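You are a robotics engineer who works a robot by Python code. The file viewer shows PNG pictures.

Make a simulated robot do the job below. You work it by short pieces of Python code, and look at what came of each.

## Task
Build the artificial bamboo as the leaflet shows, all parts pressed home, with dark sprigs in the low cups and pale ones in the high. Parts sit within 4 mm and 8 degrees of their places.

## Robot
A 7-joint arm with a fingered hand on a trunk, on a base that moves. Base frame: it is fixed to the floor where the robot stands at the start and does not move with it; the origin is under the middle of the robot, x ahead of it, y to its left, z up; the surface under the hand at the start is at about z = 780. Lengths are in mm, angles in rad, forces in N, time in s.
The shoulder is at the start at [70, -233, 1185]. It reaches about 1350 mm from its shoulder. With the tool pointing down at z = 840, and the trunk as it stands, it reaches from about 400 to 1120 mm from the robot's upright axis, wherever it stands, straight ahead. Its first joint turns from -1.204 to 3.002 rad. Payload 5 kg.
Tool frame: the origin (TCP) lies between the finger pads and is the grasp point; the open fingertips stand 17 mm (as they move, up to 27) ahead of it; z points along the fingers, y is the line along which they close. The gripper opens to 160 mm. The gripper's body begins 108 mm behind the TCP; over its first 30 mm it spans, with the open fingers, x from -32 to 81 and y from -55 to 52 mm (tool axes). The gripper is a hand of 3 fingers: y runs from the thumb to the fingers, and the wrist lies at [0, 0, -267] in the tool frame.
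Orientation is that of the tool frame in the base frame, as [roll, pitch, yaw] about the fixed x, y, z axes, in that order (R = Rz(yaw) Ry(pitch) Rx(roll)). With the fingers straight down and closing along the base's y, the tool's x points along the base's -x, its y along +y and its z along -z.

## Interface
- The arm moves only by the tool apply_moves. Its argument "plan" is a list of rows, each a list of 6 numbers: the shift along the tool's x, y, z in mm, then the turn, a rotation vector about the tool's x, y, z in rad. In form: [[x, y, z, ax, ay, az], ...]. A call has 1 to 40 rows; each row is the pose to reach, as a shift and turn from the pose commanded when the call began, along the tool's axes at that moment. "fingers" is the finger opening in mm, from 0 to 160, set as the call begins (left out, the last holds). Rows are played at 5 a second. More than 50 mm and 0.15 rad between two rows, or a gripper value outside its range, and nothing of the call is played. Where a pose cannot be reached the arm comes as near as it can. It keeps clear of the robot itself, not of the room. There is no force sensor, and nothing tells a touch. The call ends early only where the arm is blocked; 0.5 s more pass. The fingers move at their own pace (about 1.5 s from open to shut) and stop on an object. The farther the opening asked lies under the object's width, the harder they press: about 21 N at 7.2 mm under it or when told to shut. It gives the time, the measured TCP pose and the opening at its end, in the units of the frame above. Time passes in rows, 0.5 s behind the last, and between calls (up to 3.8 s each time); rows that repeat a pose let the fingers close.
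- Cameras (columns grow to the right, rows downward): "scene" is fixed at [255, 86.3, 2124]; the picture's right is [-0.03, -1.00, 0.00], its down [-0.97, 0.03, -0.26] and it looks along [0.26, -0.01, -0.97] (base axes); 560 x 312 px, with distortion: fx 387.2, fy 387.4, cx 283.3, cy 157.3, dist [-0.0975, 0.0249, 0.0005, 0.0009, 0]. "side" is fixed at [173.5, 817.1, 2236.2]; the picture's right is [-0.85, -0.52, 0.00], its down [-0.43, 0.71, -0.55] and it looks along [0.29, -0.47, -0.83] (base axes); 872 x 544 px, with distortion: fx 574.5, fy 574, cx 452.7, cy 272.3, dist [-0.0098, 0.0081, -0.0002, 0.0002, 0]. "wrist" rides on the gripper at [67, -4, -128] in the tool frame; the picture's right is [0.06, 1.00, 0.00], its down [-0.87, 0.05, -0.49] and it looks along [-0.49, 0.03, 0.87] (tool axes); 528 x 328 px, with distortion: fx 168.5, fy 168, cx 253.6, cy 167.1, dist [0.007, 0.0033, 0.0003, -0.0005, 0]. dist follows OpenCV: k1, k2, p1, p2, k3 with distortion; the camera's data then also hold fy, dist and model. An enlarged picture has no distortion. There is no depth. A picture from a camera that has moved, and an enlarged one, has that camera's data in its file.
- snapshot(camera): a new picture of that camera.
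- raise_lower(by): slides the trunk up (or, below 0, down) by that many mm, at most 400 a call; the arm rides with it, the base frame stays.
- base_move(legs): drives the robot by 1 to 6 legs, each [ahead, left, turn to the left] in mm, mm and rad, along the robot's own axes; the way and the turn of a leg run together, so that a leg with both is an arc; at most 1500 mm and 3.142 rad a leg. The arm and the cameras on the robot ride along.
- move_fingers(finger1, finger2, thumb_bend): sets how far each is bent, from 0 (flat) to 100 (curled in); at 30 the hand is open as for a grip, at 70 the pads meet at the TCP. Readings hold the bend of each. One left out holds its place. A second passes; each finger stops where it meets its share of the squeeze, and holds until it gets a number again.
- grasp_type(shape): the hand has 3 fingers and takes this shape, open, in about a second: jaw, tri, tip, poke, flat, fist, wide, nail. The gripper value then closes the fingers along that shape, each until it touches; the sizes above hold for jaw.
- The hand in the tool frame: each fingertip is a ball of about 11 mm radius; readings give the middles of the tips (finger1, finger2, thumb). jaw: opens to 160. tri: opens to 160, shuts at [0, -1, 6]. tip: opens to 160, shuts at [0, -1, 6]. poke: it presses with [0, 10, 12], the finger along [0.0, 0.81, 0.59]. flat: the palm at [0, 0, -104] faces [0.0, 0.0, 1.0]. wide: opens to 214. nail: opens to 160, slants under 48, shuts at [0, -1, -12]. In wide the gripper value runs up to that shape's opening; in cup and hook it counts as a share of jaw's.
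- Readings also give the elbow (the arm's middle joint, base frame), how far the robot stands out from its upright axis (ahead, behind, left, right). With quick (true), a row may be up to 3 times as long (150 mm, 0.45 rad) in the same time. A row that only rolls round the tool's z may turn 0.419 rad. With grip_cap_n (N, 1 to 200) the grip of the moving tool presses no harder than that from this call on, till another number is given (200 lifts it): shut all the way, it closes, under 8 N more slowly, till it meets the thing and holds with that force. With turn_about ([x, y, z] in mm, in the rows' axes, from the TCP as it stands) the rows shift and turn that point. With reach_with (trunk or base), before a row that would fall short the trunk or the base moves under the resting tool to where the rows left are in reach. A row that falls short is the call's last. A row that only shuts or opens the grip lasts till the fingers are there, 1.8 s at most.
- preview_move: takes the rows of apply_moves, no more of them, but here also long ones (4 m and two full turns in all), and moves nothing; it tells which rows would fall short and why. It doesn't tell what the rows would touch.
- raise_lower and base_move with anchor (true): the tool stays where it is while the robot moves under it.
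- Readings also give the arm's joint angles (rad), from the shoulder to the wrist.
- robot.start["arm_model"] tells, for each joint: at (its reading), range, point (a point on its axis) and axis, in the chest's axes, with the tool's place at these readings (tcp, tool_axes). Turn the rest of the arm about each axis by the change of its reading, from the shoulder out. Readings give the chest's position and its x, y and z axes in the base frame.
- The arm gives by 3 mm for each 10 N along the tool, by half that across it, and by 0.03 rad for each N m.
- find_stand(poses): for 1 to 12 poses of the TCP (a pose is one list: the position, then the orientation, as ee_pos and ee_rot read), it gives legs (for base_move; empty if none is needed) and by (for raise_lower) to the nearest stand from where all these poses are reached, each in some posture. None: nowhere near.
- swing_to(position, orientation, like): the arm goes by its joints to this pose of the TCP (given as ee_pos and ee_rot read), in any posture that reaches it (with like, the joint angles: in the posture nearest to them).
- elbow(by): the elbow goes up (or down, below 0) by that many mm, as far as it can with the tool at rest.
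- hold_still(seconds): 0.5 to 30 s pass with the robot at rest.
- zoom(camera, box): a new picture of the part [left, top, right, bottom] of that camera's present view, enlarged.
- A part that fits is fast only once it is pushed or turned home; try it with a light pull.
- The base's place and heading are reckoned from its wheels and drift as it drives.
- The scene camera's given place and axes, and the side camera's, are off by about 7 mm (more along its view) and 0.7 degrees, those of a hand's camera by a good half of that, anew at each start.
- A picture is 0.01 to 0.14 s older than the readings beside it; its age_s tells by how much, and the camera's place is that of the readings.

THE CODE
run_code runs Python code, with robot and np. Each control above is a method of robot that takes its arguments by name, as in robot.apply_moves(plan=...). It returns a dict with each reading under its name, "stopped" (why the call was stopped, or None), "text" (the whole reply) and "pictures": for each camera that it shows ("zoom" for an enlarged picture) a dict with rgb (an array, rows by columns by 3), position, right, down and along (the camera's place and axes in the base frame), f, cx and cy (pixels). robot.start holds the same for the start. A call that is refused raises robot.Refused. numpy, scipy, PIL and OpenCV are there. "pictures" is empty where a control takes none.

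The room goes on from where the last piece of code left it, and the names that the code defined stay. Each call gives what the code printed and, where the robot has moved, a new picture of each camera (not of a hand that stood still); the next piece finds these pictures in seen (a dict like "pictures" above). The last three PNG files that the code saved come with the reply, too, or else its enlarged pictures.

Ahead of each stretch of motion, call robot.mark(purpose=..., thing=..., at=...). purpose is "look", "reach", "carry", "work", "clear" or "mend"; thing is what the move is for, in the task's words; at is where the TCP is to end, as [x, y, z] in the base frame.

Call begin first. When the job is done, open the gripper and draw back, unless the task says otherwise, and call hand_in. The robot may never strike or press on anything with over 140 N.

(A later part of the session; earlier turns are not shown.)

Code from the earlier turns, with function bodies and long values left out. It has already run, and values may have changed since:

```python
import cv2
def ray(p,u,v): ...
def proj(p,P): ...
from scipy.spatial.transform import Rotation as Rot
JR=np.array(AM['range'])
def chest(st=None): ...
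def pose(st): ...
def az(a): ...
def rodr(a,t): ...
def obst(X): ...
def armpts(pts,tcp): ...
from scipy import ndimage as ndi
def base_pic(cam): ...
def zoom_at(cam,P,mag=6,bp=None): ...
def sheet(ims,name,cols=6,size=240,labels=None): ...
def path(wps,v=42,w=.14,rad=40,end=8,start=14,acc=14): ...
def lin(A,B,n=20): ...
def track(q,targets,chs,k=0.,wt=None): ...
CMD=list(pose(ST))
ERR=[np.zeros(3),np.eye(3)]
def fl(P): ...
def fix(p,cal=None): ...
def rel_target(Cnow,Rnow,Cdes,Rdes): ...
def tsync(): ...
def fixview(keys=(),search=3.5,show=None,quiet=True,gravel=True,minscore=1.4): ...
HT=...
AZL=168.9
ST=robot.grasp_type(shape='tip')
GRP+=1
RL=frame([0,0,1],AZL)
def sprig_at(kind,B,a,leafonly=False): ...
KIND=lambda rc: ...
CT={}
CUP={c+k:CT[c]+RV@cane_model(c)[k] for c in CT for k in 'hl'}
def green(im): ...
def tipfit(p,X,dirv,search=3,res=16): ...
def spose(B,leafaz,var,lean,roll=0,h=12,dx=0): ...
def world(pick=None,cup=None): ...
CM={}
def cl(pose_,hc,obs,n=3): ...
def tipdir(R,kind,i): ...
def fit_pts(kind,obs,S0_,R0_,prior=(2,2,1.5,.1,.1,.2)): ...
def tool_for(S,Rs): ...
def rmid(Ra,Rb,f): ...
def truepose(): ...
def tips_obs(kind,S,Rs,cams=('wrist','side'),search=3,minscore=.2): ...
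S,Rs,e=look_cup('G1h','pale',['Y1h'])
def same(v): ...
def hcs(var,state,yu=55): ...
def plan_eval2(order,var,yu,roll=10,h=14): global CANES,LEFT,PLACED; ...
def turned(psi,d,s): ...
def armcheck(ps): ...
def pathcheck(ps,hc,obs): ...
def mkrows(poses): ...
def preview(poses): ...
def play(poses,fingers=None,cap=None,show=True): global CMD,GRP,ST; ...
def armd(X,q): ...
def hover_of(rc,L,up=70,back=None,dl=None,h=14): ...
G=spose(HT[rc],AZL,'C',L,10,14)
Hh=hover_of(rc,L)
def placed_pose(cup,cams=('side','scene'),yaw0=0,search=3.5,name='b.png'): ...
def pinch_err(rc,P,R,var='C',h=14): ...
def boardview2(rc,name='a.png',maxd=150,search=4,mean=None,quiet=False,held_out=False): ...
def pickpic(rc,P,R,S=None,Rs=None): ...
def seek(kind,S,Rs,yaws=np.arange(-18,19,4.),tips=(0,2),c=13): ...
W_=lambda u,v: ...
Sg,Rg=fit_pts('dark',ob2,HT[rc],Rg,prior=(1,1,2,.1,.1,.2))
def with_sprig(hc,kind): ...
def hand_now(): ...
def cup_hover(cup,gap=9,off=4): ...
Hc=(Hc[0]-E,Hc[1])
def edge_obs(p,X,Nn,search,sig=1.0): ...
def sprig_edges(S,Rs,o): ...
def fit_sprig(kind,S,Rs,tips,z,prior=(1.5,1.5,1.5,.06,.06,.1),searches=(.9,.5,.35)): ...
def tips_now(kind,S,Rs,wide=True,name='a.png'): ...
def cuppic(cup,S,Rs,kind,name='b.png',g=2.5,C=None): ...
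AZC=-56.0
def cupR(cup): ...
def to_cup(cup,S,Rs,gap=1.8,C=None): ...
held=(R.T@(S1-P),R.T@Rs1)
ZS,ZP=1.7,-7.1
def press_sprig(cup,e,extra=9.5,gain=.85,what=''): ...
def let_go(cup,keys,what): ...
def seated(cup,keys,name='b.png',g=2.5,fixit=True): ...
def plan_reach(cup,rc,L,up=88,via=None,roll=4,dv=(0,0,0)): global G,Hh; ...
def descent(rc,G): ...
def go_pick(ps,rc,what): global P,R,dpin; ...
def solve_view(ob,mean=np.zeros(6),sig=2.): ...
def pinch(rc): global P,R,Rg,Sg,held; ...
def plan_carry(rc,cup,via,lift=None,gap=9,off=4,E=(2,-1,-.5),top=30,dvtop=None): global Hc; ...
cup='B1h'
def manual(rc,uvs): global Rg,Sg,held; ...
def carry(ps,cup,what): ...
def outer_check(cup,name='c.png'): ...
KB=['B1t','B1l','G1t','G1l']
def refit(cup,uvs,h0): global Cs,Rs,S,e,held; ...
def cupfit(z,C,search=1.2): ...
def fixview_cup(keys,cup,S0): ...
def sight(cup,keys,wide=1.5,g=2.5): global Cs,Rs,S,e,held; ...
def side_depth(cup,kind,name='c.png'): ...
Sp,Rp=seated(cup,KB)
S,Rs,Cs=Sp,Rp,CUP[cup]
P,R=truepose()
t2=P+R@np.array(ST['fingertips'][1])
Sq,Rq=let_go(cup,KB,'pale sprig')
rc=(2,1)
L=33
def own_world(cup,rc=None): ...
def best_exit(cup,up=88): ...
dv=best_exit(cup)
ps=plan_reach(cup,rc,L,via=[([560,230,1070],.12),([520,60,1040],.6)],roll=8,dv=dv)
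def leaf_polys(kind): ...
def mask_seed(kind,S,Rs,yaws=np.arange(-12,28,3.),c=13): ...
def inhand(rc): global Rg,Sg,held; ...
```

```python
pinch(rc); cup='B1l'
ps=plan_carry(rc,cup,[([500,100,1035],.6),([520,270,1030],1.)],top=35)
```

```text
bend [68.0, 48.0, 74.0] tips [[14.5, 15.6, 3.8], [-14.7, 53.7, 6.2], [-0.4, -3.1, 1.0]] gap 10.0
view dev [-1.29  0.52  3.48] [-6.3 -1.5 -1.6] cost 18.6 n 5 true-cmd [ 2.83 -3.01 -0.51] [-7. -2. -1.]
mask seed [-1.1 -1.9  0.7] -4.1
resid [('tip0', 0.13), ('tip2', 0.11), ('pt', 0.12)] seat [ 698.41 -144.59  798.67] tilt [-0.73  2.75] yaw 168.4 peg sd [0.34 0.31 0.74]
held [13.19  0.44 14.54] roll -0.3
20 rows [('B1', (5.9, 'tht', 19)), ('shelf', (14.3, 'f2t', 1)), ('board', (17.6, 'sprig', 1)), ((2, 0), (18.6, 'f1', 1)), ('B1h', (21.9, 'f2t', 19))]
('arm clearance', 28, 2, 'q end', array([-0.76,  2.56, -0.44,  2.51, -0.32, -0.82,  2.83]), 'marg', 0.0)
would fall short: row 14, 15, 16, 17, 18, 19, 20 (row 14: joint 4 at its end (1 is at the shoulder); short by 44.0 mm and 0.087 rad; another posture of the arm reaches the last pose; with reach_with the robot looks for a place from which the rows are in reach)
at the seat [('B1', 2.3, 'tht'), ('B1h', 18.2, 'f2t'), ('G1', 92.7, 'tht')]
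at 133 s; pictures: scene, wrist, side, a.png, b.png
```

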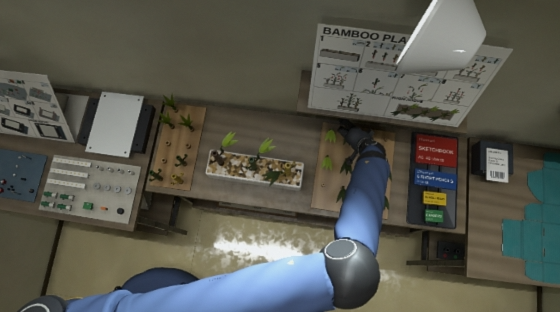

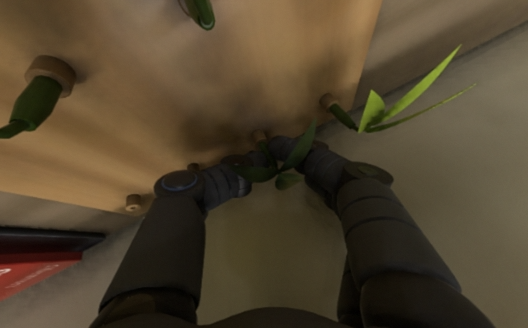

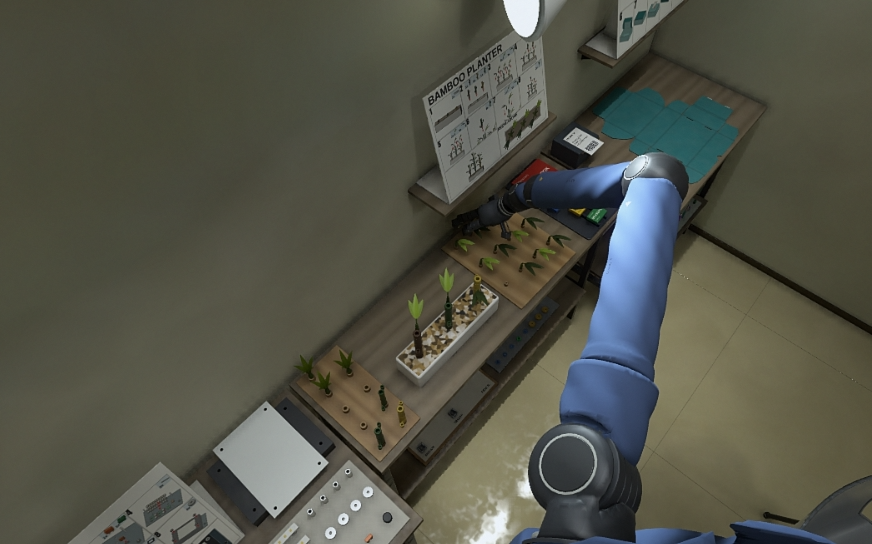

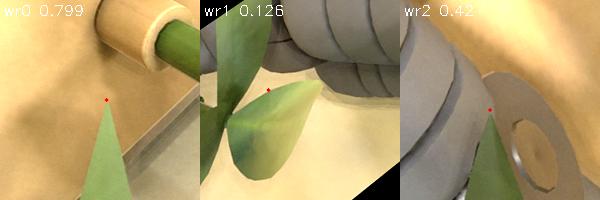

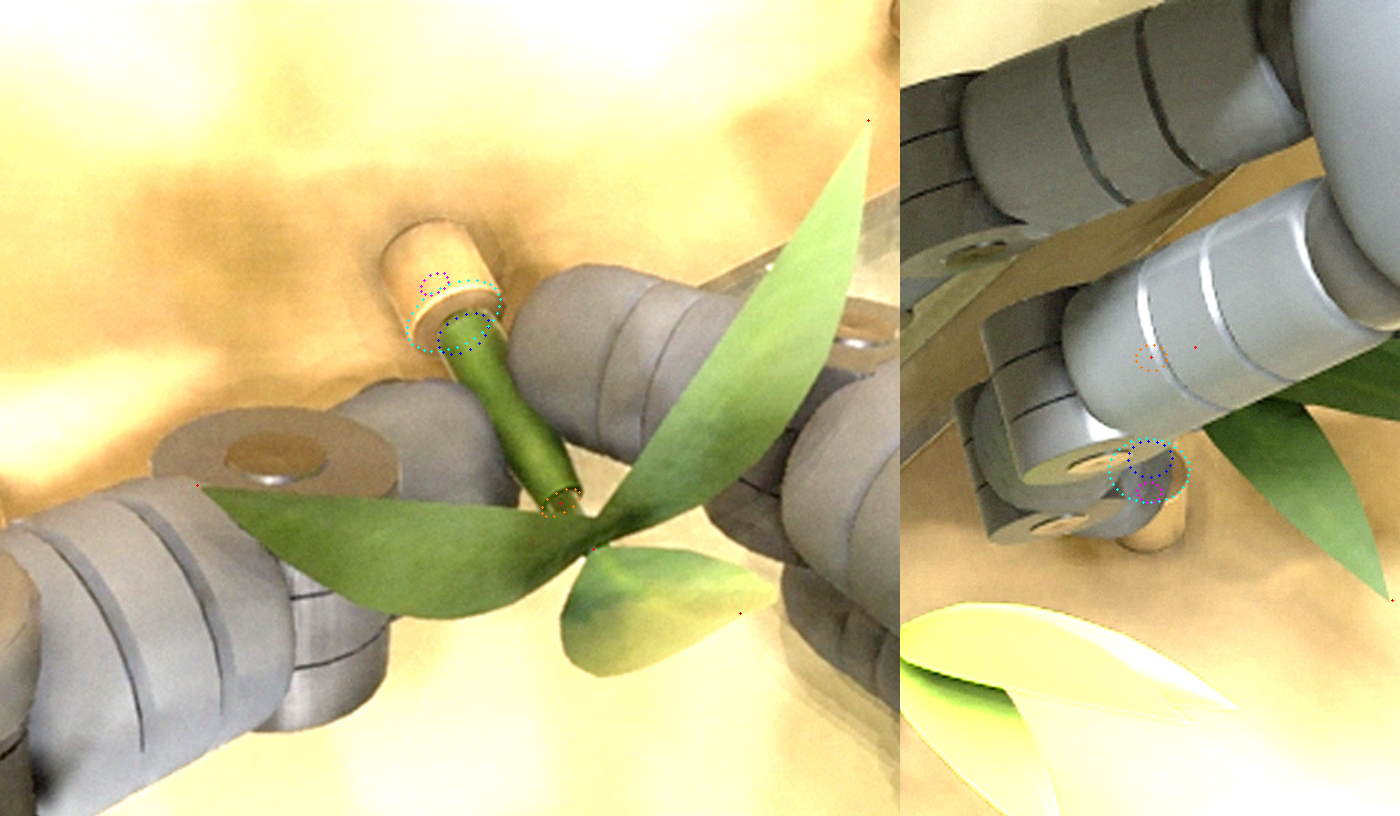

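```python
ch=chest(ST); print(JR.round(2).T)
Tseat=tool_for(CUP[cup]-[0,0,ZS+10],cupR(cup))
def simpath(dz,wp_list,q=None):
    q=np.array(ST['joint angles']) if q is None else q; c2=(ch[0]+[0,0,dz],ch[1]); A=wp_list[0]; seq=[]
    for B in wp_list[1:]: seq+=lin(A,B,10); A=B
    o=track(q,seq,c2); return o
A0=(CMD[0]+[0,0,70]+60*az(AZL-20),CMD[1]); qA=simpath(0,[tuple(CMD),A0])[-1][0]
for dz in (0,60,100,130,160):
    W=[(A0[0]+[0,0,dz],A0[1]),(np.array([510,120,1040.]),rmid(CMD[1],Hc[1],.6)),(np.array([530,270,1030.]),Hc[1]),(Hc[0]+[0,0,35],Hc[1]),Tseat,(Tseat[0]+[0,0,88],Tseat[1])]
    o=simpath(dz,W,qA); print(dz,'q4',[round(x[0][3],2) for x in o[9::10]],'short',round(max(x[2] for x in o),1),'q',o[-1][0].round(2))
    qe=o[-1][0]; r=[]
    for nm,T_ in (('13',spose(HT[1,3],AZL,'C',12,8,15)),('03',spose(HT[0,3],AZL,'C',5,8,15)),('20',spose(HT[2,0],AZL,'C',31,8,15))):
        oo=simpath(dz,[W[-1],(np.array([520,0,1050.]),T_[1]),T_],qe); r.append((nm,oo[-1][0].round(2).tolist(),round(oo[-1][2],1)))
    print('   ',r)
```

```text
[[-1.15 -0.4  -2.57  0.03 -1.47 -2.01 -3.  ]
 [ 2.97  2.57  2.57  2.51  1.47  2.01  3.  ]]
0 q4 [np.float64(2.38), np.float64(2.51), np.float64(2.51), np.float64(2.47), np.float64(2.51)] short 25.1 q [-0.54  2.56 -0.5   2.51 -0.37 -0.64  2.76]
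    [('13', [-0.13, 1.75, -1.36, 1.03, 0.18, 0.68, 1.19], np.float64(0.0)), ('03', [-0.13, 1.82, -1.49, 1.2, 0.21, 0.64, 1.19], np.float64(0.0)), ('20', [-0.02, 1.81, -1.23, 1.44, 0.21, 0.19, 1.14], np.float64(0.0))]
60 q4 [np.float64(2.34), np.float64(2.51), np.float64(2.49), np.float64(2.39), np.float64(2.5)] short 8.2 q [-0.29  1.75 -0.19  2.5  -1.37 -0.81  2.82]
    [('13', [0.28, 1.64, -1.64, 0.95, 0.01, 0.68, 1.04], np.float64(0.0)), ('03', [0.26, 1.73, -1.72, 1.13, -0.0, 0.63, 1.02], np.float64(0.0)), ('20', [0.4, 1.7, -1.55, 1.36, 0.1, 0.19, 1.02], np.float64(0.0))]
100 q4 [np.float64(2.31), np.float64(2.48), np.float64(2.43), np.float64(2.34), np.float64(2.45)] short 1.1 q [ 0.83  1.59 -1.3   2.45 -1.46 -0.9   2.75]
    [('13', [0.78, 1.57, -2.19, 0.87, 0.07, 0.68, 1.08], np.float64(0.0)), ('03', [0.81, 1.68, -2.17, 1.06, -0.13, 0.62, 0.91], np.float64(0.0)), ('20', [0.88, 1.65, -2.0, 1.3, 0.08, 0.2, 0.98], np.float64(0.0))]
130 q4 [np.float64(2.28), np.float64(2.45), np.float64(2.39), np.float64(2.29), np.float64(2.42)] short 0.0 q [ 0.99  1.56 -1.52  2.42 -1.41 -0.95  2.73]
    [('13', [0.79, 1.48, -2.4, 0.78, 0.33, 0.66, 1.32], np.float64(0.1)), ('03', [0.95, 1.62, -2.4, 1.01, -0.02, 0.63, 1.0], np.float64(0.0)), ('20', [0.99, 1.59, -2.18, 1.25, 0.15, 0.19, 1.02], np.float64(0.0))]
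160 q4 [np.float64(2.25), np.float64(2.41), np.float64(2.35), np.float64(2.25), np.float64(2.37)] short 0.1 q [ 1.07  1.54 -1.68  2.37 -1.3  -1.    2.67]
    [('13', [0.58, 1.38, -2.4, 0.64, 0.57, 0.63, 1.57], np.float64(0.0)), ('03', [0.9, 1.52, -2.56, 0.94, 0.24, 0.62, 1.22], np.float64(0.0)), ('20', [1.0, 1.52, -2.28, 1.19, 0.24, 0.19, 1.1], np.float64(0.0))]
at 133 s; pictures: none, as the robot has not moved
```

```python
C0,R0=CMD[0].copy(),CMD[1].copy(); ax=Rg[:,2]*.5+np.array([0,0,.5])
ps=path([(C0+20*ax,R0),(C0+[0,0,58]+10*az(AZL),R0),(C0+[0,0,98]+70*az(AZL-20),R0),(C0+[0,0,100]+135*az(AZL-30),R0)],rad=[6,20,30],v=46,start=8,end=14,acc=12)
hc=with_sprig(hand_now(),'dark'); pathcheck(ps[1:],hc,world())
for u in (40,80,120):
    X=(ps[-1][0]+[0,0,u],R0); t=track(ST['joint angles'],ps,ch)[-1]; Xa,r=armpts(t[1][None]+[0,0,u],t[3][None]+[0,0,u]); print(u,cl(X,hc,world()),round((obst(Xa)-r).min()))
```

```text
8 rows [(('shelf', 14.4, 'f2t'), 0), (('shelf', 23.2, 'f2t'), 1), (((2, 0), 38.0, 'f1t'), 2)]
('arm clearance', 30, 1, 'q end', array([ 0.98,  2.1 , -1.82,  1.76, -0.18,  0.14,  0.8 ]), 'marg', 0.46)
every row is in reach
40 [('shelf', 65.8, 'f2'), ((1, 0), 74.0, 'sprig'), ((2, 0), 81.9, 'sprig')] 70
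80 [('shelf', 34.4, 'f2'), ('Y1', 108.5, 'f1'), ((1, 0), 111.8, 'sprig')] 59
120 [('shelf', 17.6, 'f2'), ('Y1', 132.9, 'f1'), ('G1h', 142.5, 'f1')] 59
at 133 s; pictures: scene, wrist, side
```

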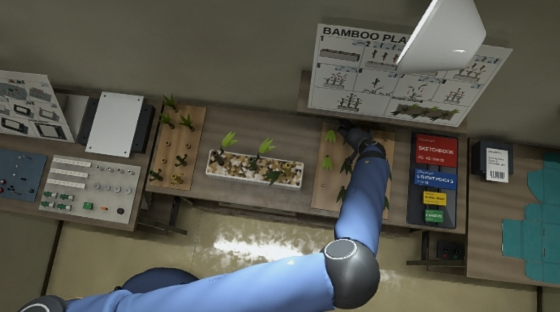

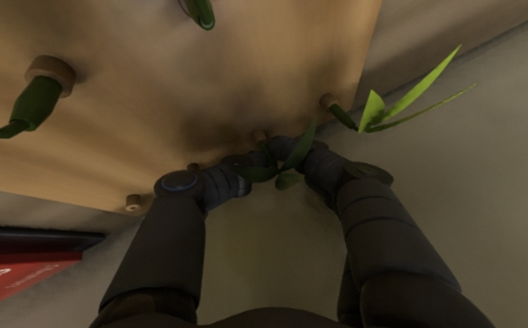

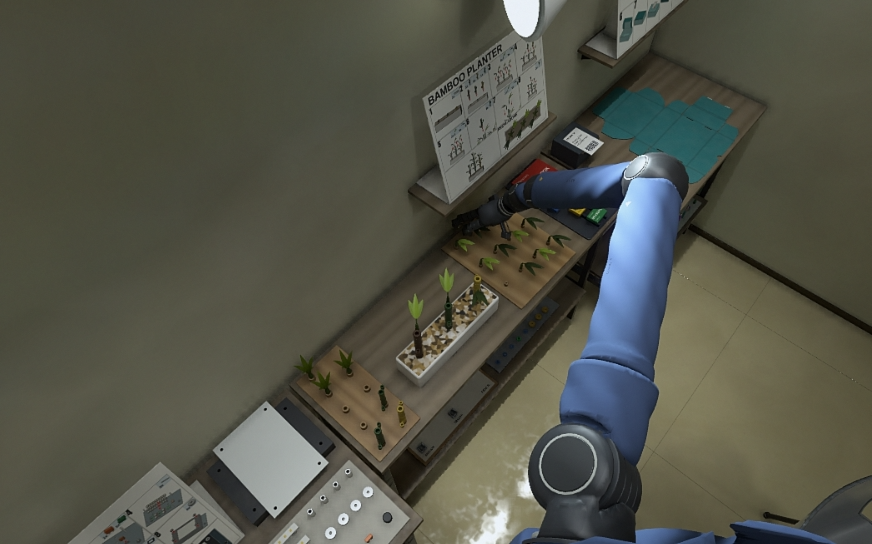

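```python
ps=path([(C0+20*ax,R0),(C0+[0,0,58]+10*az(AZL),R0),(C0+[0,0,98]+70*az(AZL-20),R0),(C0+[0,0,100]+155*az(AZL-30),R0)],rad=[6,20,30],v=46,start=8,end=14,acc=12)
assert preview(ps).startswith('every')
robot.mark(purpose='carry',thing='dark sprig to the low cup of the brown cane',at=fl(tool_for(CUP[cup],cupR(cup))[0])); play(ps)
p0=pose(ST)[0]; ST=robot.raise_lower(by=120); GRP+=1; print(pose(ST)[0]-p0,ST['stopped']); CMD[0]=CMD[0]+[0,0,120]; print('err',pose(ST)[0]-CMD[0])
E=np.array([2,-1,-.5]); Hc=cup_hover(cup,9,7); Hc=(Hc[0]-E,Hc[1])
ps=path([(np.array([520,120,1040.]),rmid(CMD[1],Hc[1],.65)),(np.array([535,290,1030.]),Hc[1]),(Hc[0]+[0,0,30]+6*az(124),Hc[1]),Hc],rad=[60,40,14],v=46,end=6,acc=12)
ERR[0]=E; pathcheck(ps,with_sprig(hand_now(),'dark'),world(None,cup))
Tseat=tool_for(CUP[cup]-[0,0,ZS+10],cupR(cup)); print(preview(ps+[Tseat,(Tseat[0]+[0,0,90],Tseat[1])]).split('\n')[0])
```

```text
t 135.3 rows 9 tcp [580.3 -47.3 917.8] err [0.49 0.93 1.21] rot err(mrad) [-2. -2.  1.] gap 10.0 q [ 0.98  2.13 -1.83  1.82 -0.17  0.1   0.79] elb [  81.   10. 1523.]
[ -0.4  -2.1 117.7] None
err [ 0.09 -1.17 -1.09]
14 rows [(('B1', 8.6, 'tht'), 13), (('B1', 9.7, 'tht'), 12), (('B1', 12.4, 'tht'), 11)]
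('arm clearance', 84, 0, 'q end', array([ 0.89,  1.51, -1.54,  2.36, -1.29, -1.04,  2.68]), 'marg', 0.05)
every row is in reach
every row is in reach
at 137 s; pictures: scene, wrist, side
```

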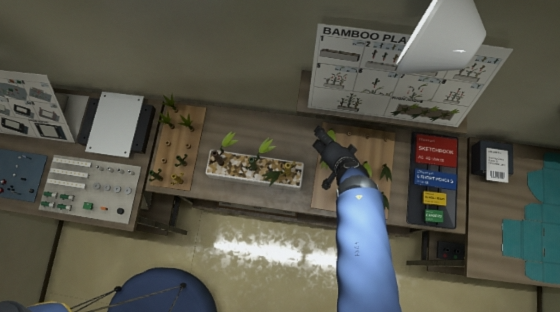

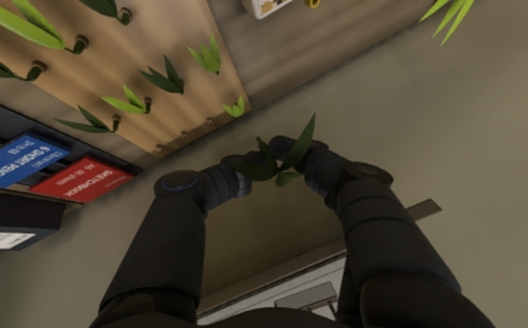

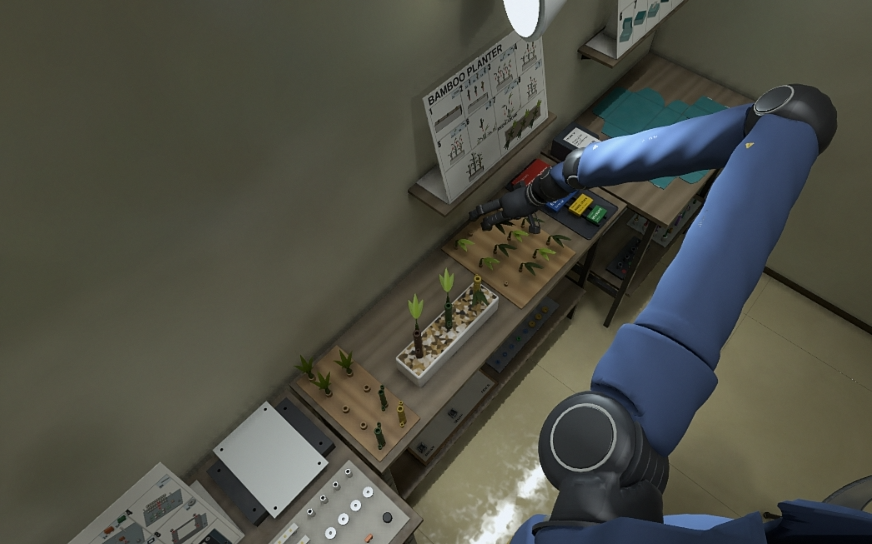

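```python
def sight(cup,keys,wide=1.5,g=2.5,pic=True):
    global held,S,Rs,Cs,e
    kind='pale' if cup[2]=='h' else 'dark'
    P,R=fixview(keys); S,Rs=P+R@held[0],R@held[1]
    z=zoom_at('wrist',S+[0,0,-4],7); Q=cupfit(z,CUP[cup],2.2); ow=fix(z)['position']; os_=fix(base_pic('side'))['position']
    rw=(Q-ow)/np.linalg.norm(Q-ow); rs=(CUP[cup]-os_)/np.linalg.norm(CUP[cup]-os_); n=np.cross(rs,[0,0,1.]); m=np.cross(n,rs); m/=np.linalg.norm(m)
    lc=np.clip(((CUP[cup]-Q)@m)/(rw@m),-3,3) if abs(rw@m)>.3 else 0; Cs=Q+lc*rw; print('cup seen',Q-CUP[cup],cupfit.last,'->',Cs-CUP[cup],'rw.m',round(rw@m,2))
    tp=[]; ims=[]; lb=[]
    for i in (0,2):
        X=S+Rs@CM[kind][f'tip{i}']; dv=tipdir(Rs,kind,i)
        if wide>2: X=tipfit(zoom_at('wrist',X,3),X,dv,wide,8)[0]
        q=zoom_at('wrist',X,6)
        if q is None: continue
        Q,uv,v=tipfit(q,X,dv,min(wide,1.2),20); ims.append(v); lb.append(f'tip{i} {tipfit.last}')
        if tipfit.last>.12: tp.append((f'tip{i}',ray(fix(q),*uv),.15))
    if wide>2: S,Rs=fit_pts(kind,tp,S,Rs,prior=(.6,.6,.6,.06,.06,.1))
    S,Rs=fit_sprig(kind,S,Rs,tp,z,**({} if wide>2 else dict(prior=(.6,.6,.6,.03,.03,.05),searches=(.5,.35))))
    h0=held; held=(R.T@(S-P),R.T@Rs); e=S+Rs@[0,0,ZP]-Cs; sight.h0=h0
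    print('held',held[0],'changed',held[0]-h0[0],np.degrees(Rot.from_matrix(held[1]@h0[1].T).magnitude()).round(1),'deg; tip-cup',e)
    for cam in ('side','scene'):
        so,im2,lb2=tips_obs(kind,S,Rs,(cam,),2.5,.17); ims+=im2; lb+=lb2
        for k,(o,d),s in so: X=S+Rs@CM[kind][k]; print('  ',cam,k,(o+d*((X-o)@d)-X),end='')
    print(); sheet(ims,'a.png',8,170,lb)
    if pic: cuppic(cup,S,Rs,kind,C=Cs,g=g)
play(ps); print(ST['bend'],ST['fingertips'])
KB=['B1t','G1t','G1l']
sight(cup,KB,wide=5); outer_check(cup)
```

```text
t 141.2 rows 14 tcp [566.1 330.5 964.7] err [1.04 0.02 0.13] rot err(mrad) [ 4. -2.  1.] gap 9.9 q [ 0.89  1.51 -1.55  2.37 -1.28 -1.05  2.68] elb [ 371.   53. 1461.]
[68.0, 48.0, 74.0] [[14.5, 15.6, 3.8], [-14.7, 53.7, 6.2], [-0.4, -3.1, 1.0]]
view dev [0.43 0.27 1.47] [5.6 0.9 0.9] cost 29.0 gravel 7 rings 1 true [567.55 330.1  964.12] true-cmd [ 2.49 -0.38 -0.45] [ 8. -1.  5.]
cup seen [0. 0. 0.] (0.56, 0.44, 2) -> [0. 0. 0.] rw.m 0.39
resid [('tip0', 0.01), ('tip2', 0.01)] seat [573.86 337.37 947.19] tilt [0.05 1.83] yaw 120.8 peg sd [0.71 0.54 0.55]
tips [0.05, 0.04] edges [ 0.08  0.18  0.08  0.21  0.08  0.21  0.11 -0.09  0.26  0.06 -0.07  0.06  0.28  0.16  0.19 -0.11 -0.1  -0.17 -0.09 -0.06] tilt [0.28 1.35] yaw 120.9 peg sd [0.19 0.24 0.25]
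held [13.39  0.01 14.92] changed [ 0.2  -0.43  0.38] 3.9 deg; tip-cup [-3.71  6.4   8.55]
   side tip0 [ 0.18 -0.44  0.2 ]   side tip1 [0.38 0.08 0.09]
at 141 s; pictures: scene, wrist, side, a.png, b.png, c.png
```

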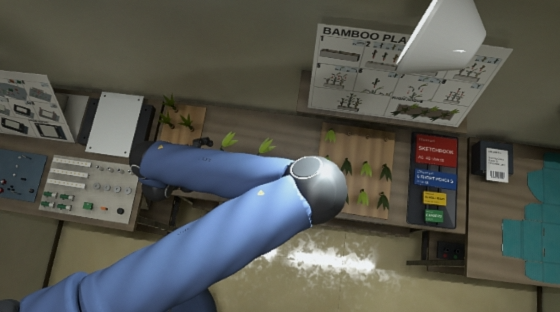

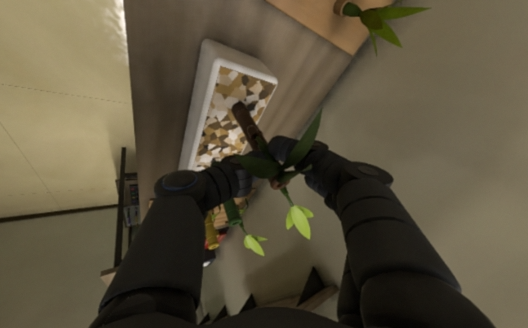

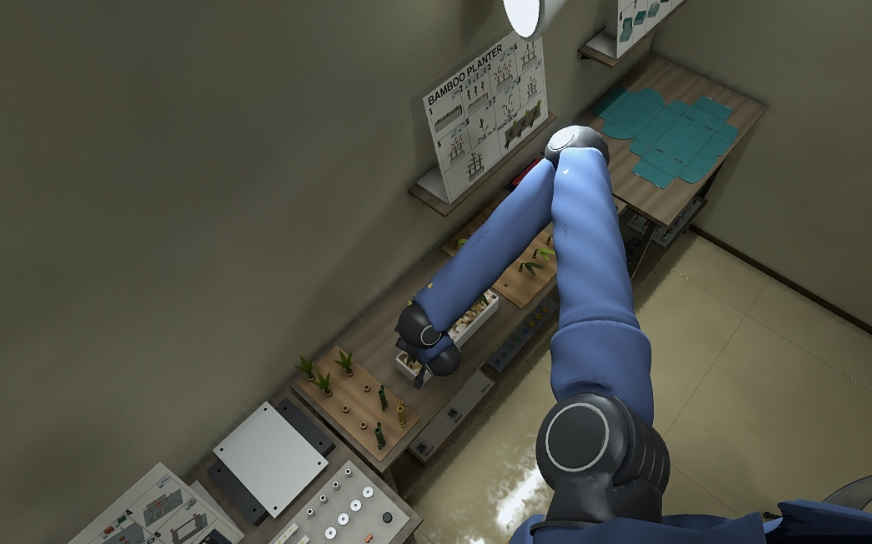

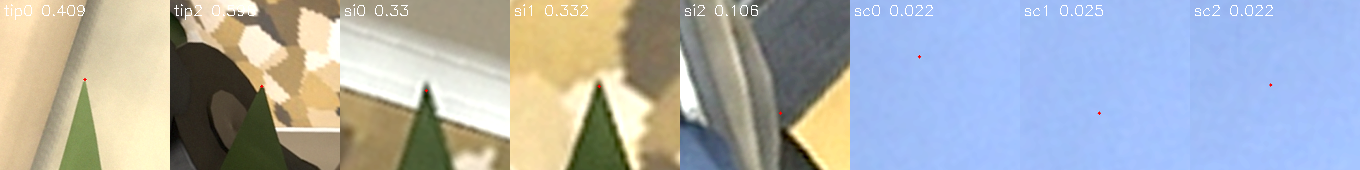

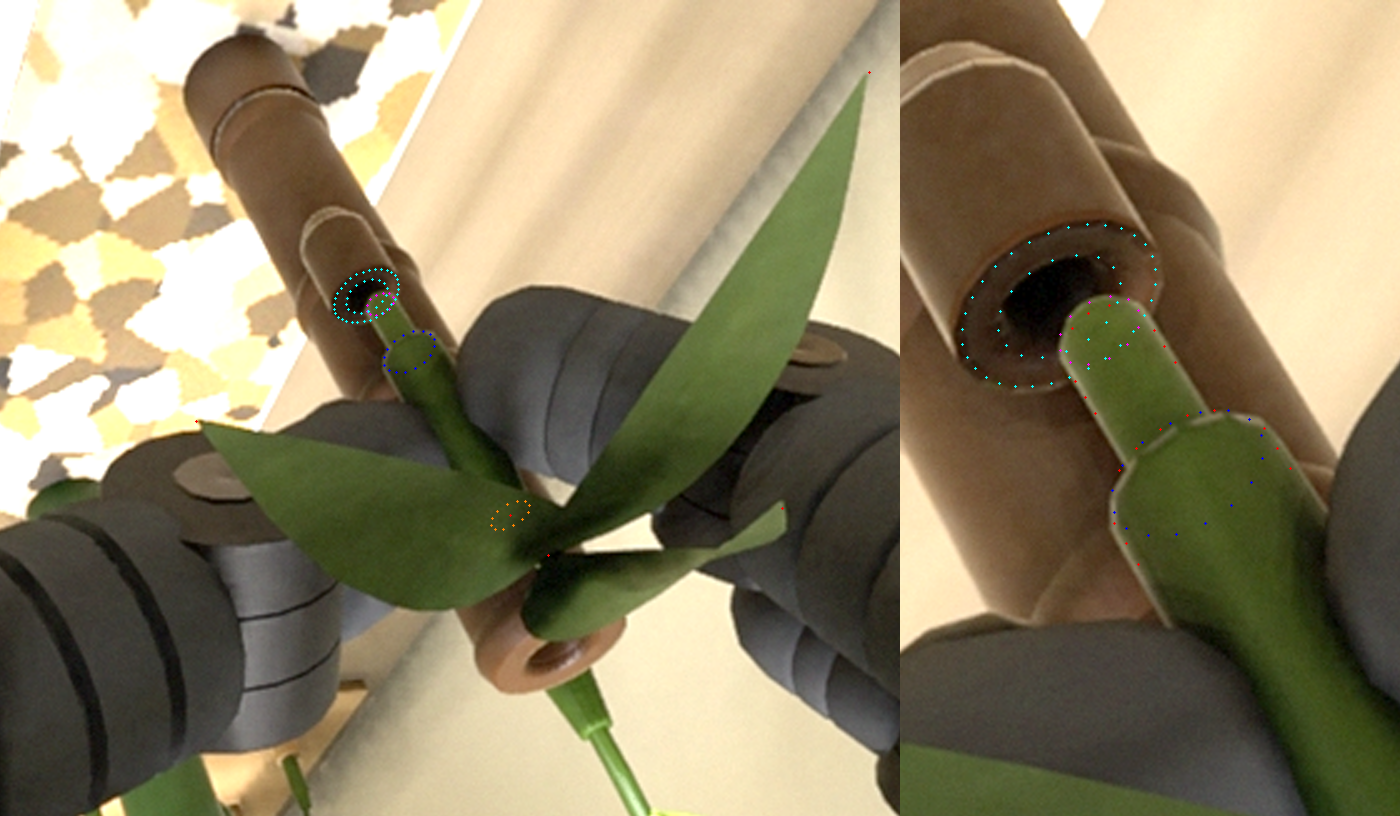

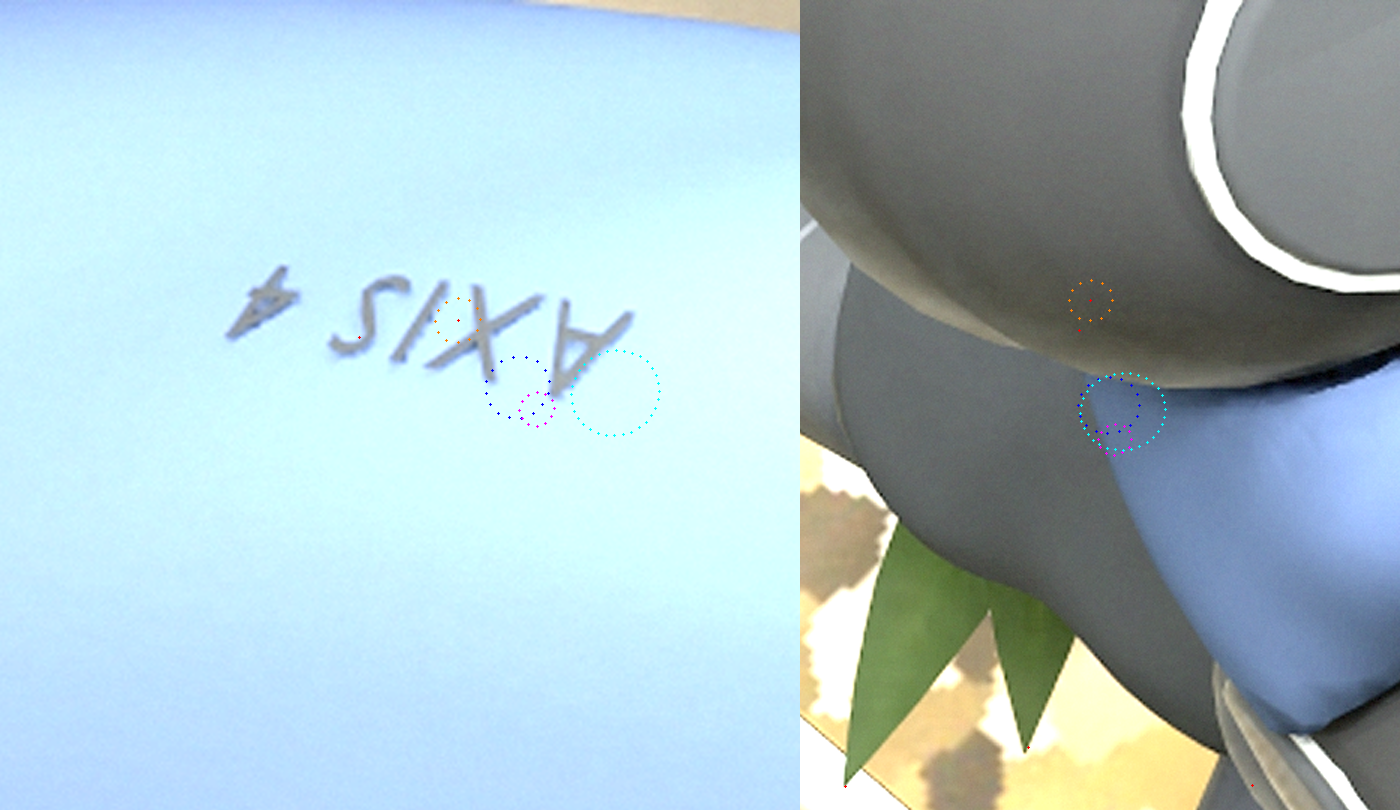

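```python
def to_cup(cup,S,Rs,gap=1.8,C=None,dyaw=0):
    C=CUP[cup] if C is None else C
    t=rel_target(S,Rs,C+[0,0,-ZP+gap],rodr([0,0,1],np.radians(dyaw))@cupR(cup)); d=t[0]-CMD[0]; dr=Rot.from_matrix(t[1]@CMD[1].T).magnitude()
    n=max(2,int(np.ceil(max(abs(d[2])/6,dr/.05)))); L=lin((CMD[0],CMD[1]),t,n)
    L=[(CMD[0]+d*[min(1,1.6*(i+1)/n),min(1,1.6*(i+1)/n),(i+1)/n],r) for i,(p,r) in enumerate(L)]
    assert preview(L).startswith('every row'); play(L)
print([(o[0]) for o in fixview.ob if isinstance(o[0],str)])
to_cup(cup,S,Rs,C=Cs,dyaw=-1.5)
sight(cup,[]); P,R=truepose(); print(cl((P,R),hand_now(),world(None,cup)))
```

```text
['g30_-22', 'g57_-22', 'g57_22', 'g85_-22', 'g85_22', 'g140_-22', 'g140_22', 'G1t']
t 142.1 rows 2 tcp [568.8 324.  958.1] err [-0.09  0.67  0.49] rot err(mrad) [-2. -3. -1.] gap 9.9 q [ 0.86  1.57 -1.56  2.35 -1.06 -1.05  2.46] elb [ 346.   41. 1484.]
view dev [ 2.46 -0.56  1.53] [3.3 1.4 0.2] cost 10.9 gravel 7 rings 0 true [570.67 322.83 956.98] true-cmd [ 1.78 -0.5  -0.62] [ 1. -3. -1.]
cup seen [-0.25  0.35  0.  ] (0.64, 0.38, 1) -> [ 0.23 -0.22 -0.66] rw.m 0.39
tips [0.06, 0.06] edges [ 0.16  0.1   0.16  0.1   0.19  0.1   0.16  0.16  0.32  0.25  0.02  0.28  0.3   0.22  0.22 -0.15 -0.09 -0.19 -0.15 -0.09] tilt [-0.21  0.41] yaw 121.9 peg sd [0.18 0.21 0.23]
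held [13.52 -0.   14.83] changed [ 0.13 -0.01 -0.1 ] 0.3 deg; tip-cup [-0.9   0.05  2.27]
   side tip0 [-0.19 -0.4   0.08]   side tip1 [ 0.11 -0.46  0.19]   side tip2 [ 2.09 -1.04  0.96]
[('B1', 2.3, 'tht'), ('B1h', 18.5, 'f2t'), ('G1', 95.3, 'tht')]
at 142 s; pictures: scene, wrist, side, a.png, b.png
```

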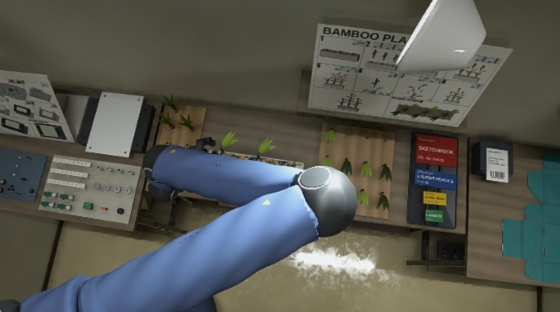

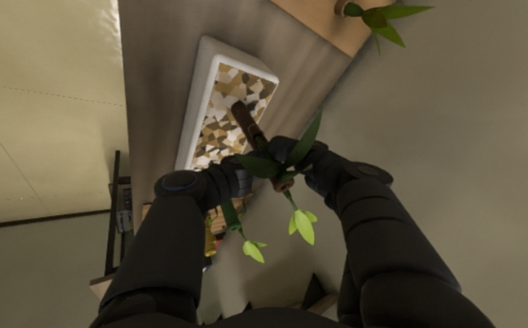

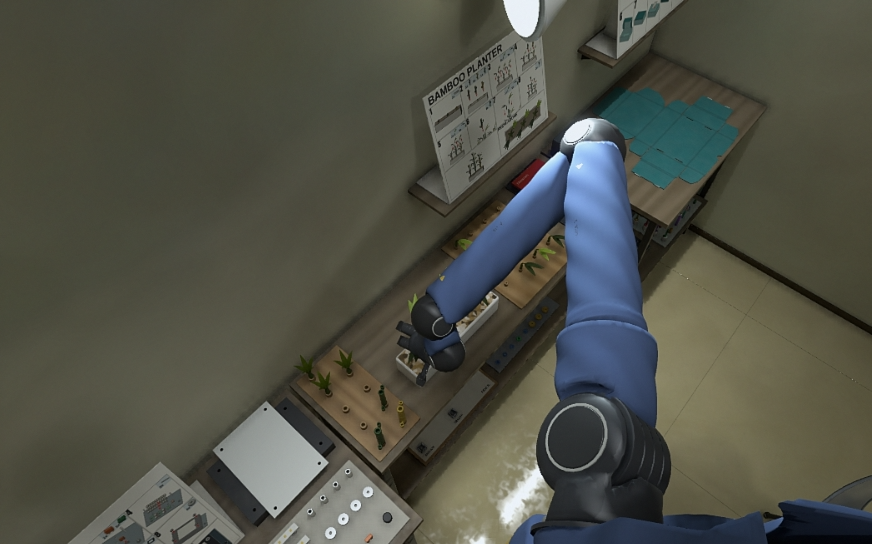

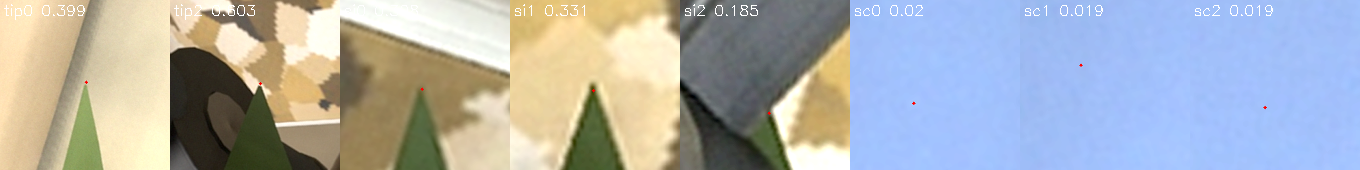

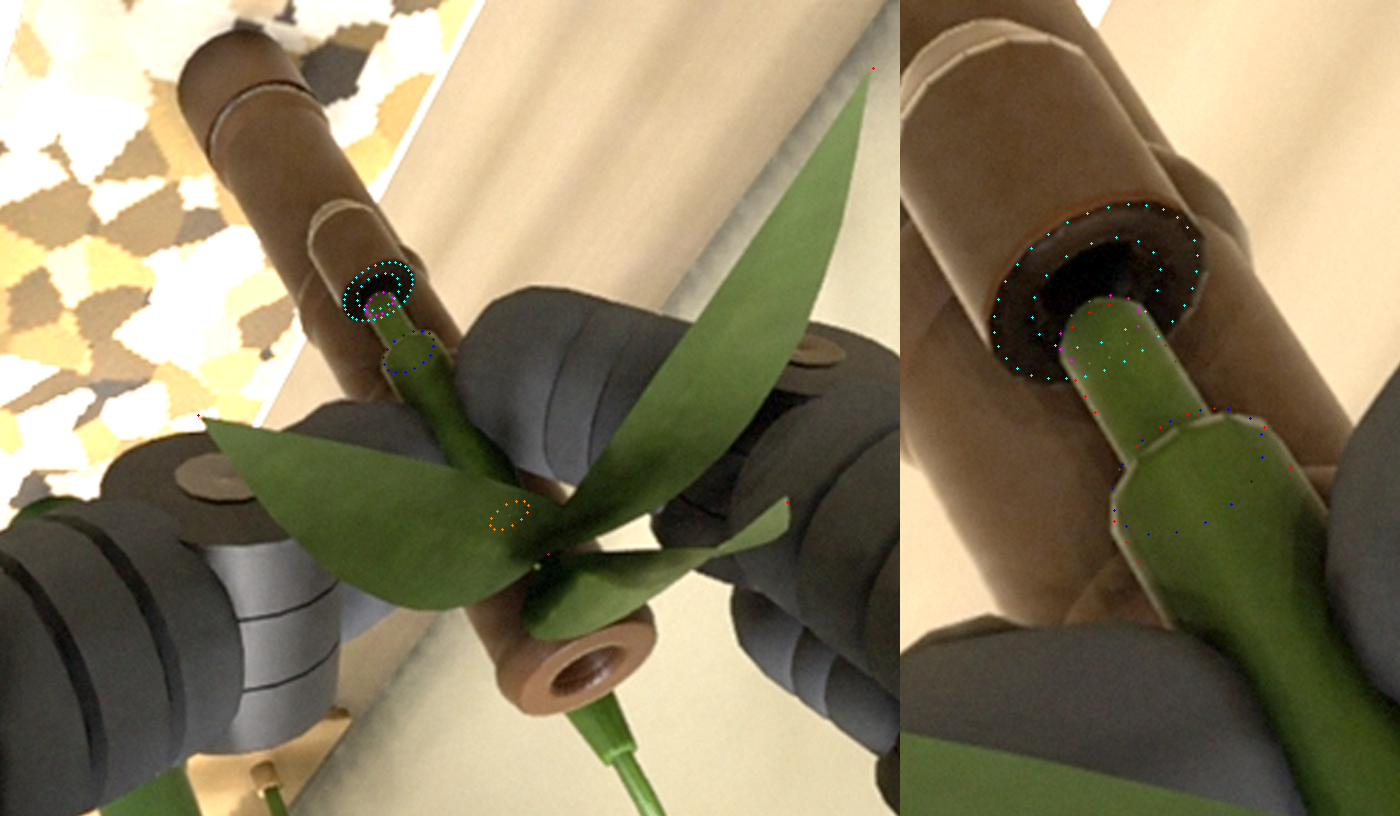

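```python
press_sprig(cup,np.array([-.7,-.15,2.1]),what='press the dark sprig home in the low cup')
Sp,Rp=seated(cup,[]); P,R=truepose(); print(cl((P,R),hand_now(),world(None,cup)))
```

```text
t 143.9 rows 7 tcp [567.3 322.  943. ] err [-3.66 -0.51  5.79] rot err(mrad) [ 3. -9. -2.] gap 9.0 q [ 0.83  1.57 -1.58  2.33 -0.94 -1.07  2.38] elb [ 346.   42. 1477.]
[68.0, 48.0, 76.0] [[14.8, 16.8, 4.1], [-14.7, 53.7, 6.2], [1.0, -0.7, -0.4]]
view dev [ 1.76 -0.65  1.76] [0.  1.2 1.1] cost 15.0 gravel 6 rings 0 true [570.48 322.28 941.25] true-cmd [-0.48 -0.22  4.04] [  5. -10.   0.]
resid [('tip0', 0.19), ('tip1', 0.04), ('tip2', 0.26), ('pt', 0.02)] seat [577.29 331.31 929.32] tilt [ 0.33 -0.19] yaw 121.7 peg sd [0.2  0.19 0.3 ]
resid [('tip0', 0.29), ('tip2', 0.15), ('tip0', 0.38), ('tip1', 0.27), ('tip2', 0.55), ('pt', 0.03)] seat [577.33 331.31 927.09] tilt [ 0.43 -0.57] yaw 121.5 peg sd [0.2  0.21 0.62]
shoulder over cup -2.22 lean toward leaf -0.7 hand past seat 3.02
[('B1', 0.5, 'tht'), ('B1h', 17.4, 'f2t'), ('G1', 91.1, 'tht')]
at 144 s; pictures: scene, wrist, side, a.png, b.png
```

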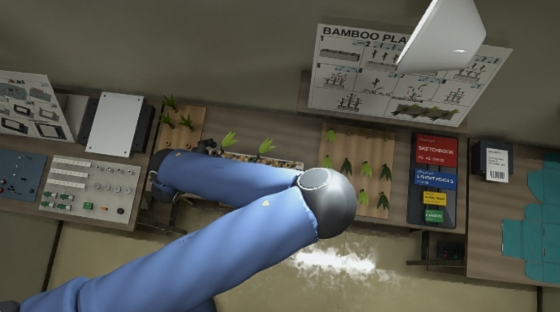

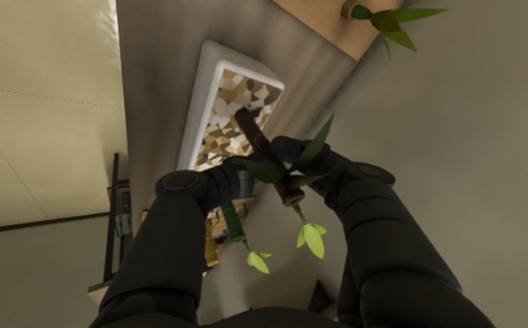

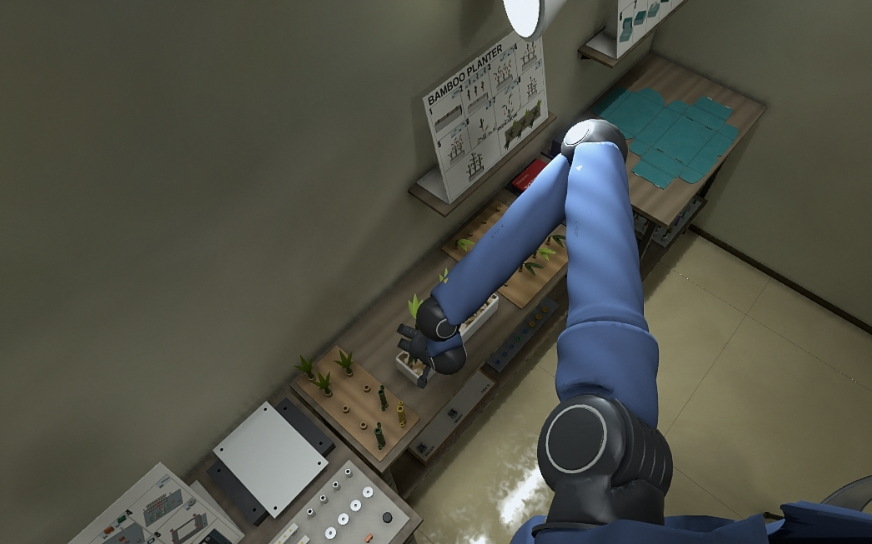

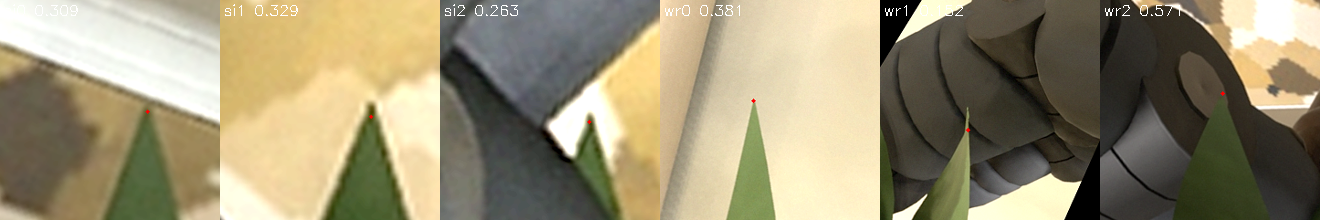

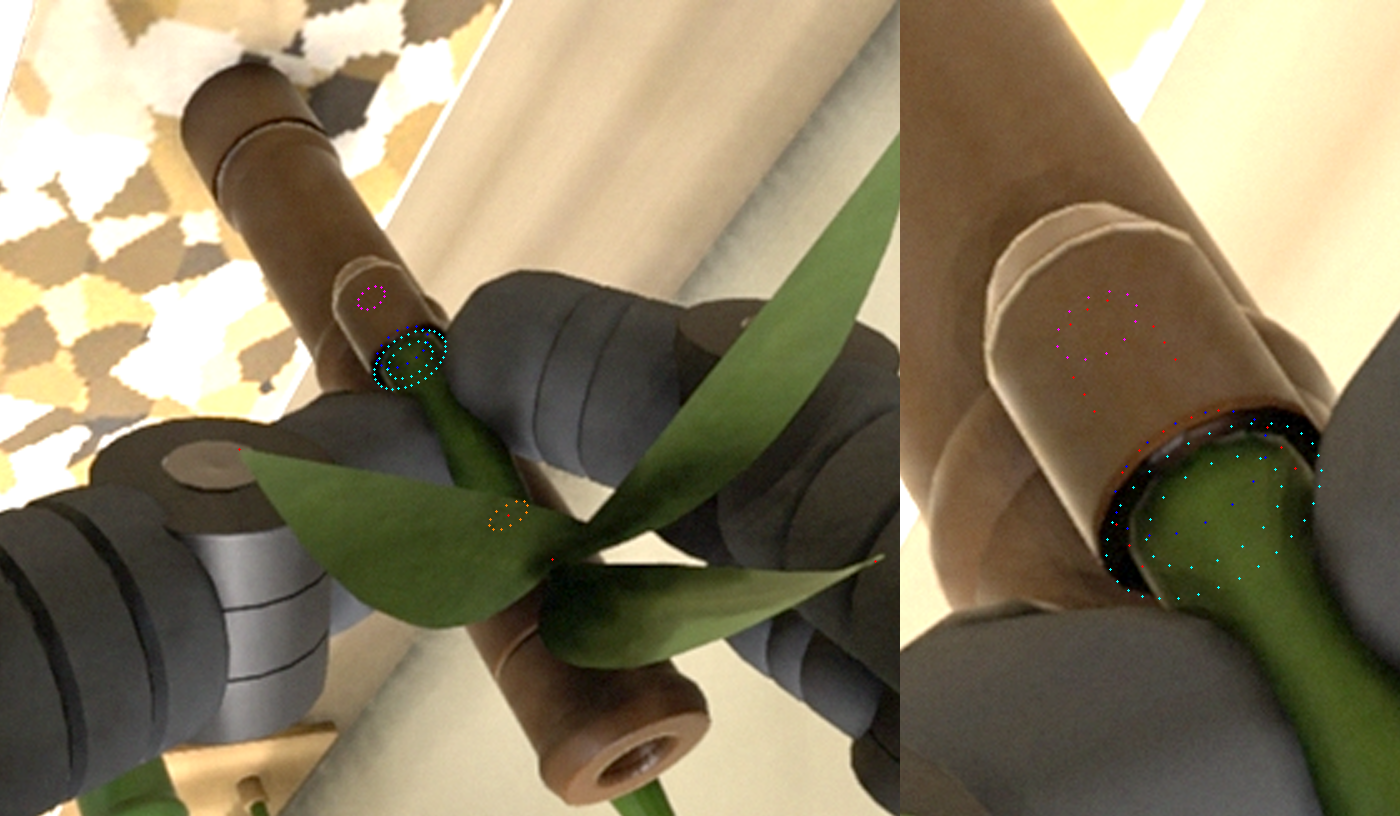

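```python
Sq,Rq=let_go(cup,[],'dark sprig'); print('turned by',np.degrees(Rot.from_matrix(Rq@Rp.T).as_rotvec()))
ch=chest(ST)
def plan_reach(cup,rc,L,up=88,via=None,roll=7,dv=(0,0,0),h=15.3,dx=.6):
    global G,Hh
    tsync(); C0,R0=CMD[0].copy(),CMD[1].copy(); G=spose(HT[rc],AZL,'C',L,roll,h,dx)
    X=spose(HT[rc],AZL,'C',L+{0:0,1:3,2:3}[rc[0]],roll,h); Hh=(X[0]+[0,0,70]+{0:0,1:6,2:14}[rc[0]]*az(AZL)-[2.5,-2,0],X[1])
    wps=[(C0+[0,0,up]+np.array(dv),R0)]+[(np.array(p,float),rmid(R0,Hh[1],f)) for p,f in (via or [])]+[(Hh[0]+{0:20,1:40,2:70}[rc[0]]*az(AZL-30)+[0,0,35],Hh[1]),Hh]
    ps=path(wps,rad=[20]+[70]*len(via or [])+[35],v=46,start=12)
    o=own_world(cup,rc); fine=[x for a,b in zip([(C0,R0)]+ps,ps) for x in lin(a,b,3)]; r={}
    for i,(P,R) in enumerate(fine):
        for a,d,t in cl((P+ERR[0],R),hand_now(),o):
            if a not in r or d<r[a][0]: r[a]=(d,t,i//3)
    print(len(ps),'rows',sorted(r.items(),key=lambda x:x[1][0])[:5]); print(armcheck(ps+lin(Hh,G,3))); print(preview(ps+[G]).split('\n')[0])
    return ps
rc=(1,3); L=13; dv=best_exit(cup)
ps=plan_reach(cup,rc,L,via=[([520,230,1050],.2),([510,30,1020],.7)],dv=dv)
```

```text
bend [63.0, 48.0, 66.0] tips [[15.5, 25.1, 5.5], [-14.7, 53.7, 6.2], [0.2, -20.3, 4.4]] gap 32.9
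view dev [1.04 0.   2.08] [ 0.1 -1.7  1. ] cost 3.7 gravel 3 rings 0 true [572.24 322.77 936.34] true-cmd [ 1.28  0.26 -0.87] [ 4. -2. -2.]
resid [('tip0', 0.2), ('tip1', 0.12), ('pt', 0.03)] seat [577.29 331.31 929.33] tilt [ 0.2 -0.4] yaw 121.8 peg sd [0.22 0.2  0.3 ]
resid [('tip0', 0.09), ('tip2', 0.16), ('tip0', 0.57), ('tip1', 0.34), ('pt', 0.01)] seat [577.33 331.29 927.96] tilt [ 0.39 -0.57] yaw 121.5 peg sd [0.2  0.21 0.57]
shoulder over cup -1.36 lean toward leaf -0.7 hand past seat 8.85
turned by [-0.01 -0.04  0.  ]
exit (np.float64(14.27), 0, -4, 9.4, 9.9)
20 rows [('B1', (9.4, 'f1t', 0)), ('B1l', (11.3, 'f1t', 1)), ('B1h', (19.1, 'f2t', 0)), ((1, 3), (25.9, 'tht', 19)), ('Y1l', (37.9, 'tht', 6))]
('arm clearance', 37, 22, 'q end', array([ 0.87,  1.49, -2.49,  0.8 ,  0.35,  0.64,  1.34]), 'marg', 0.08)
every row is in reach
at 145 s; pictures: scene, wrist, side, c.png, a.png, b.png
```

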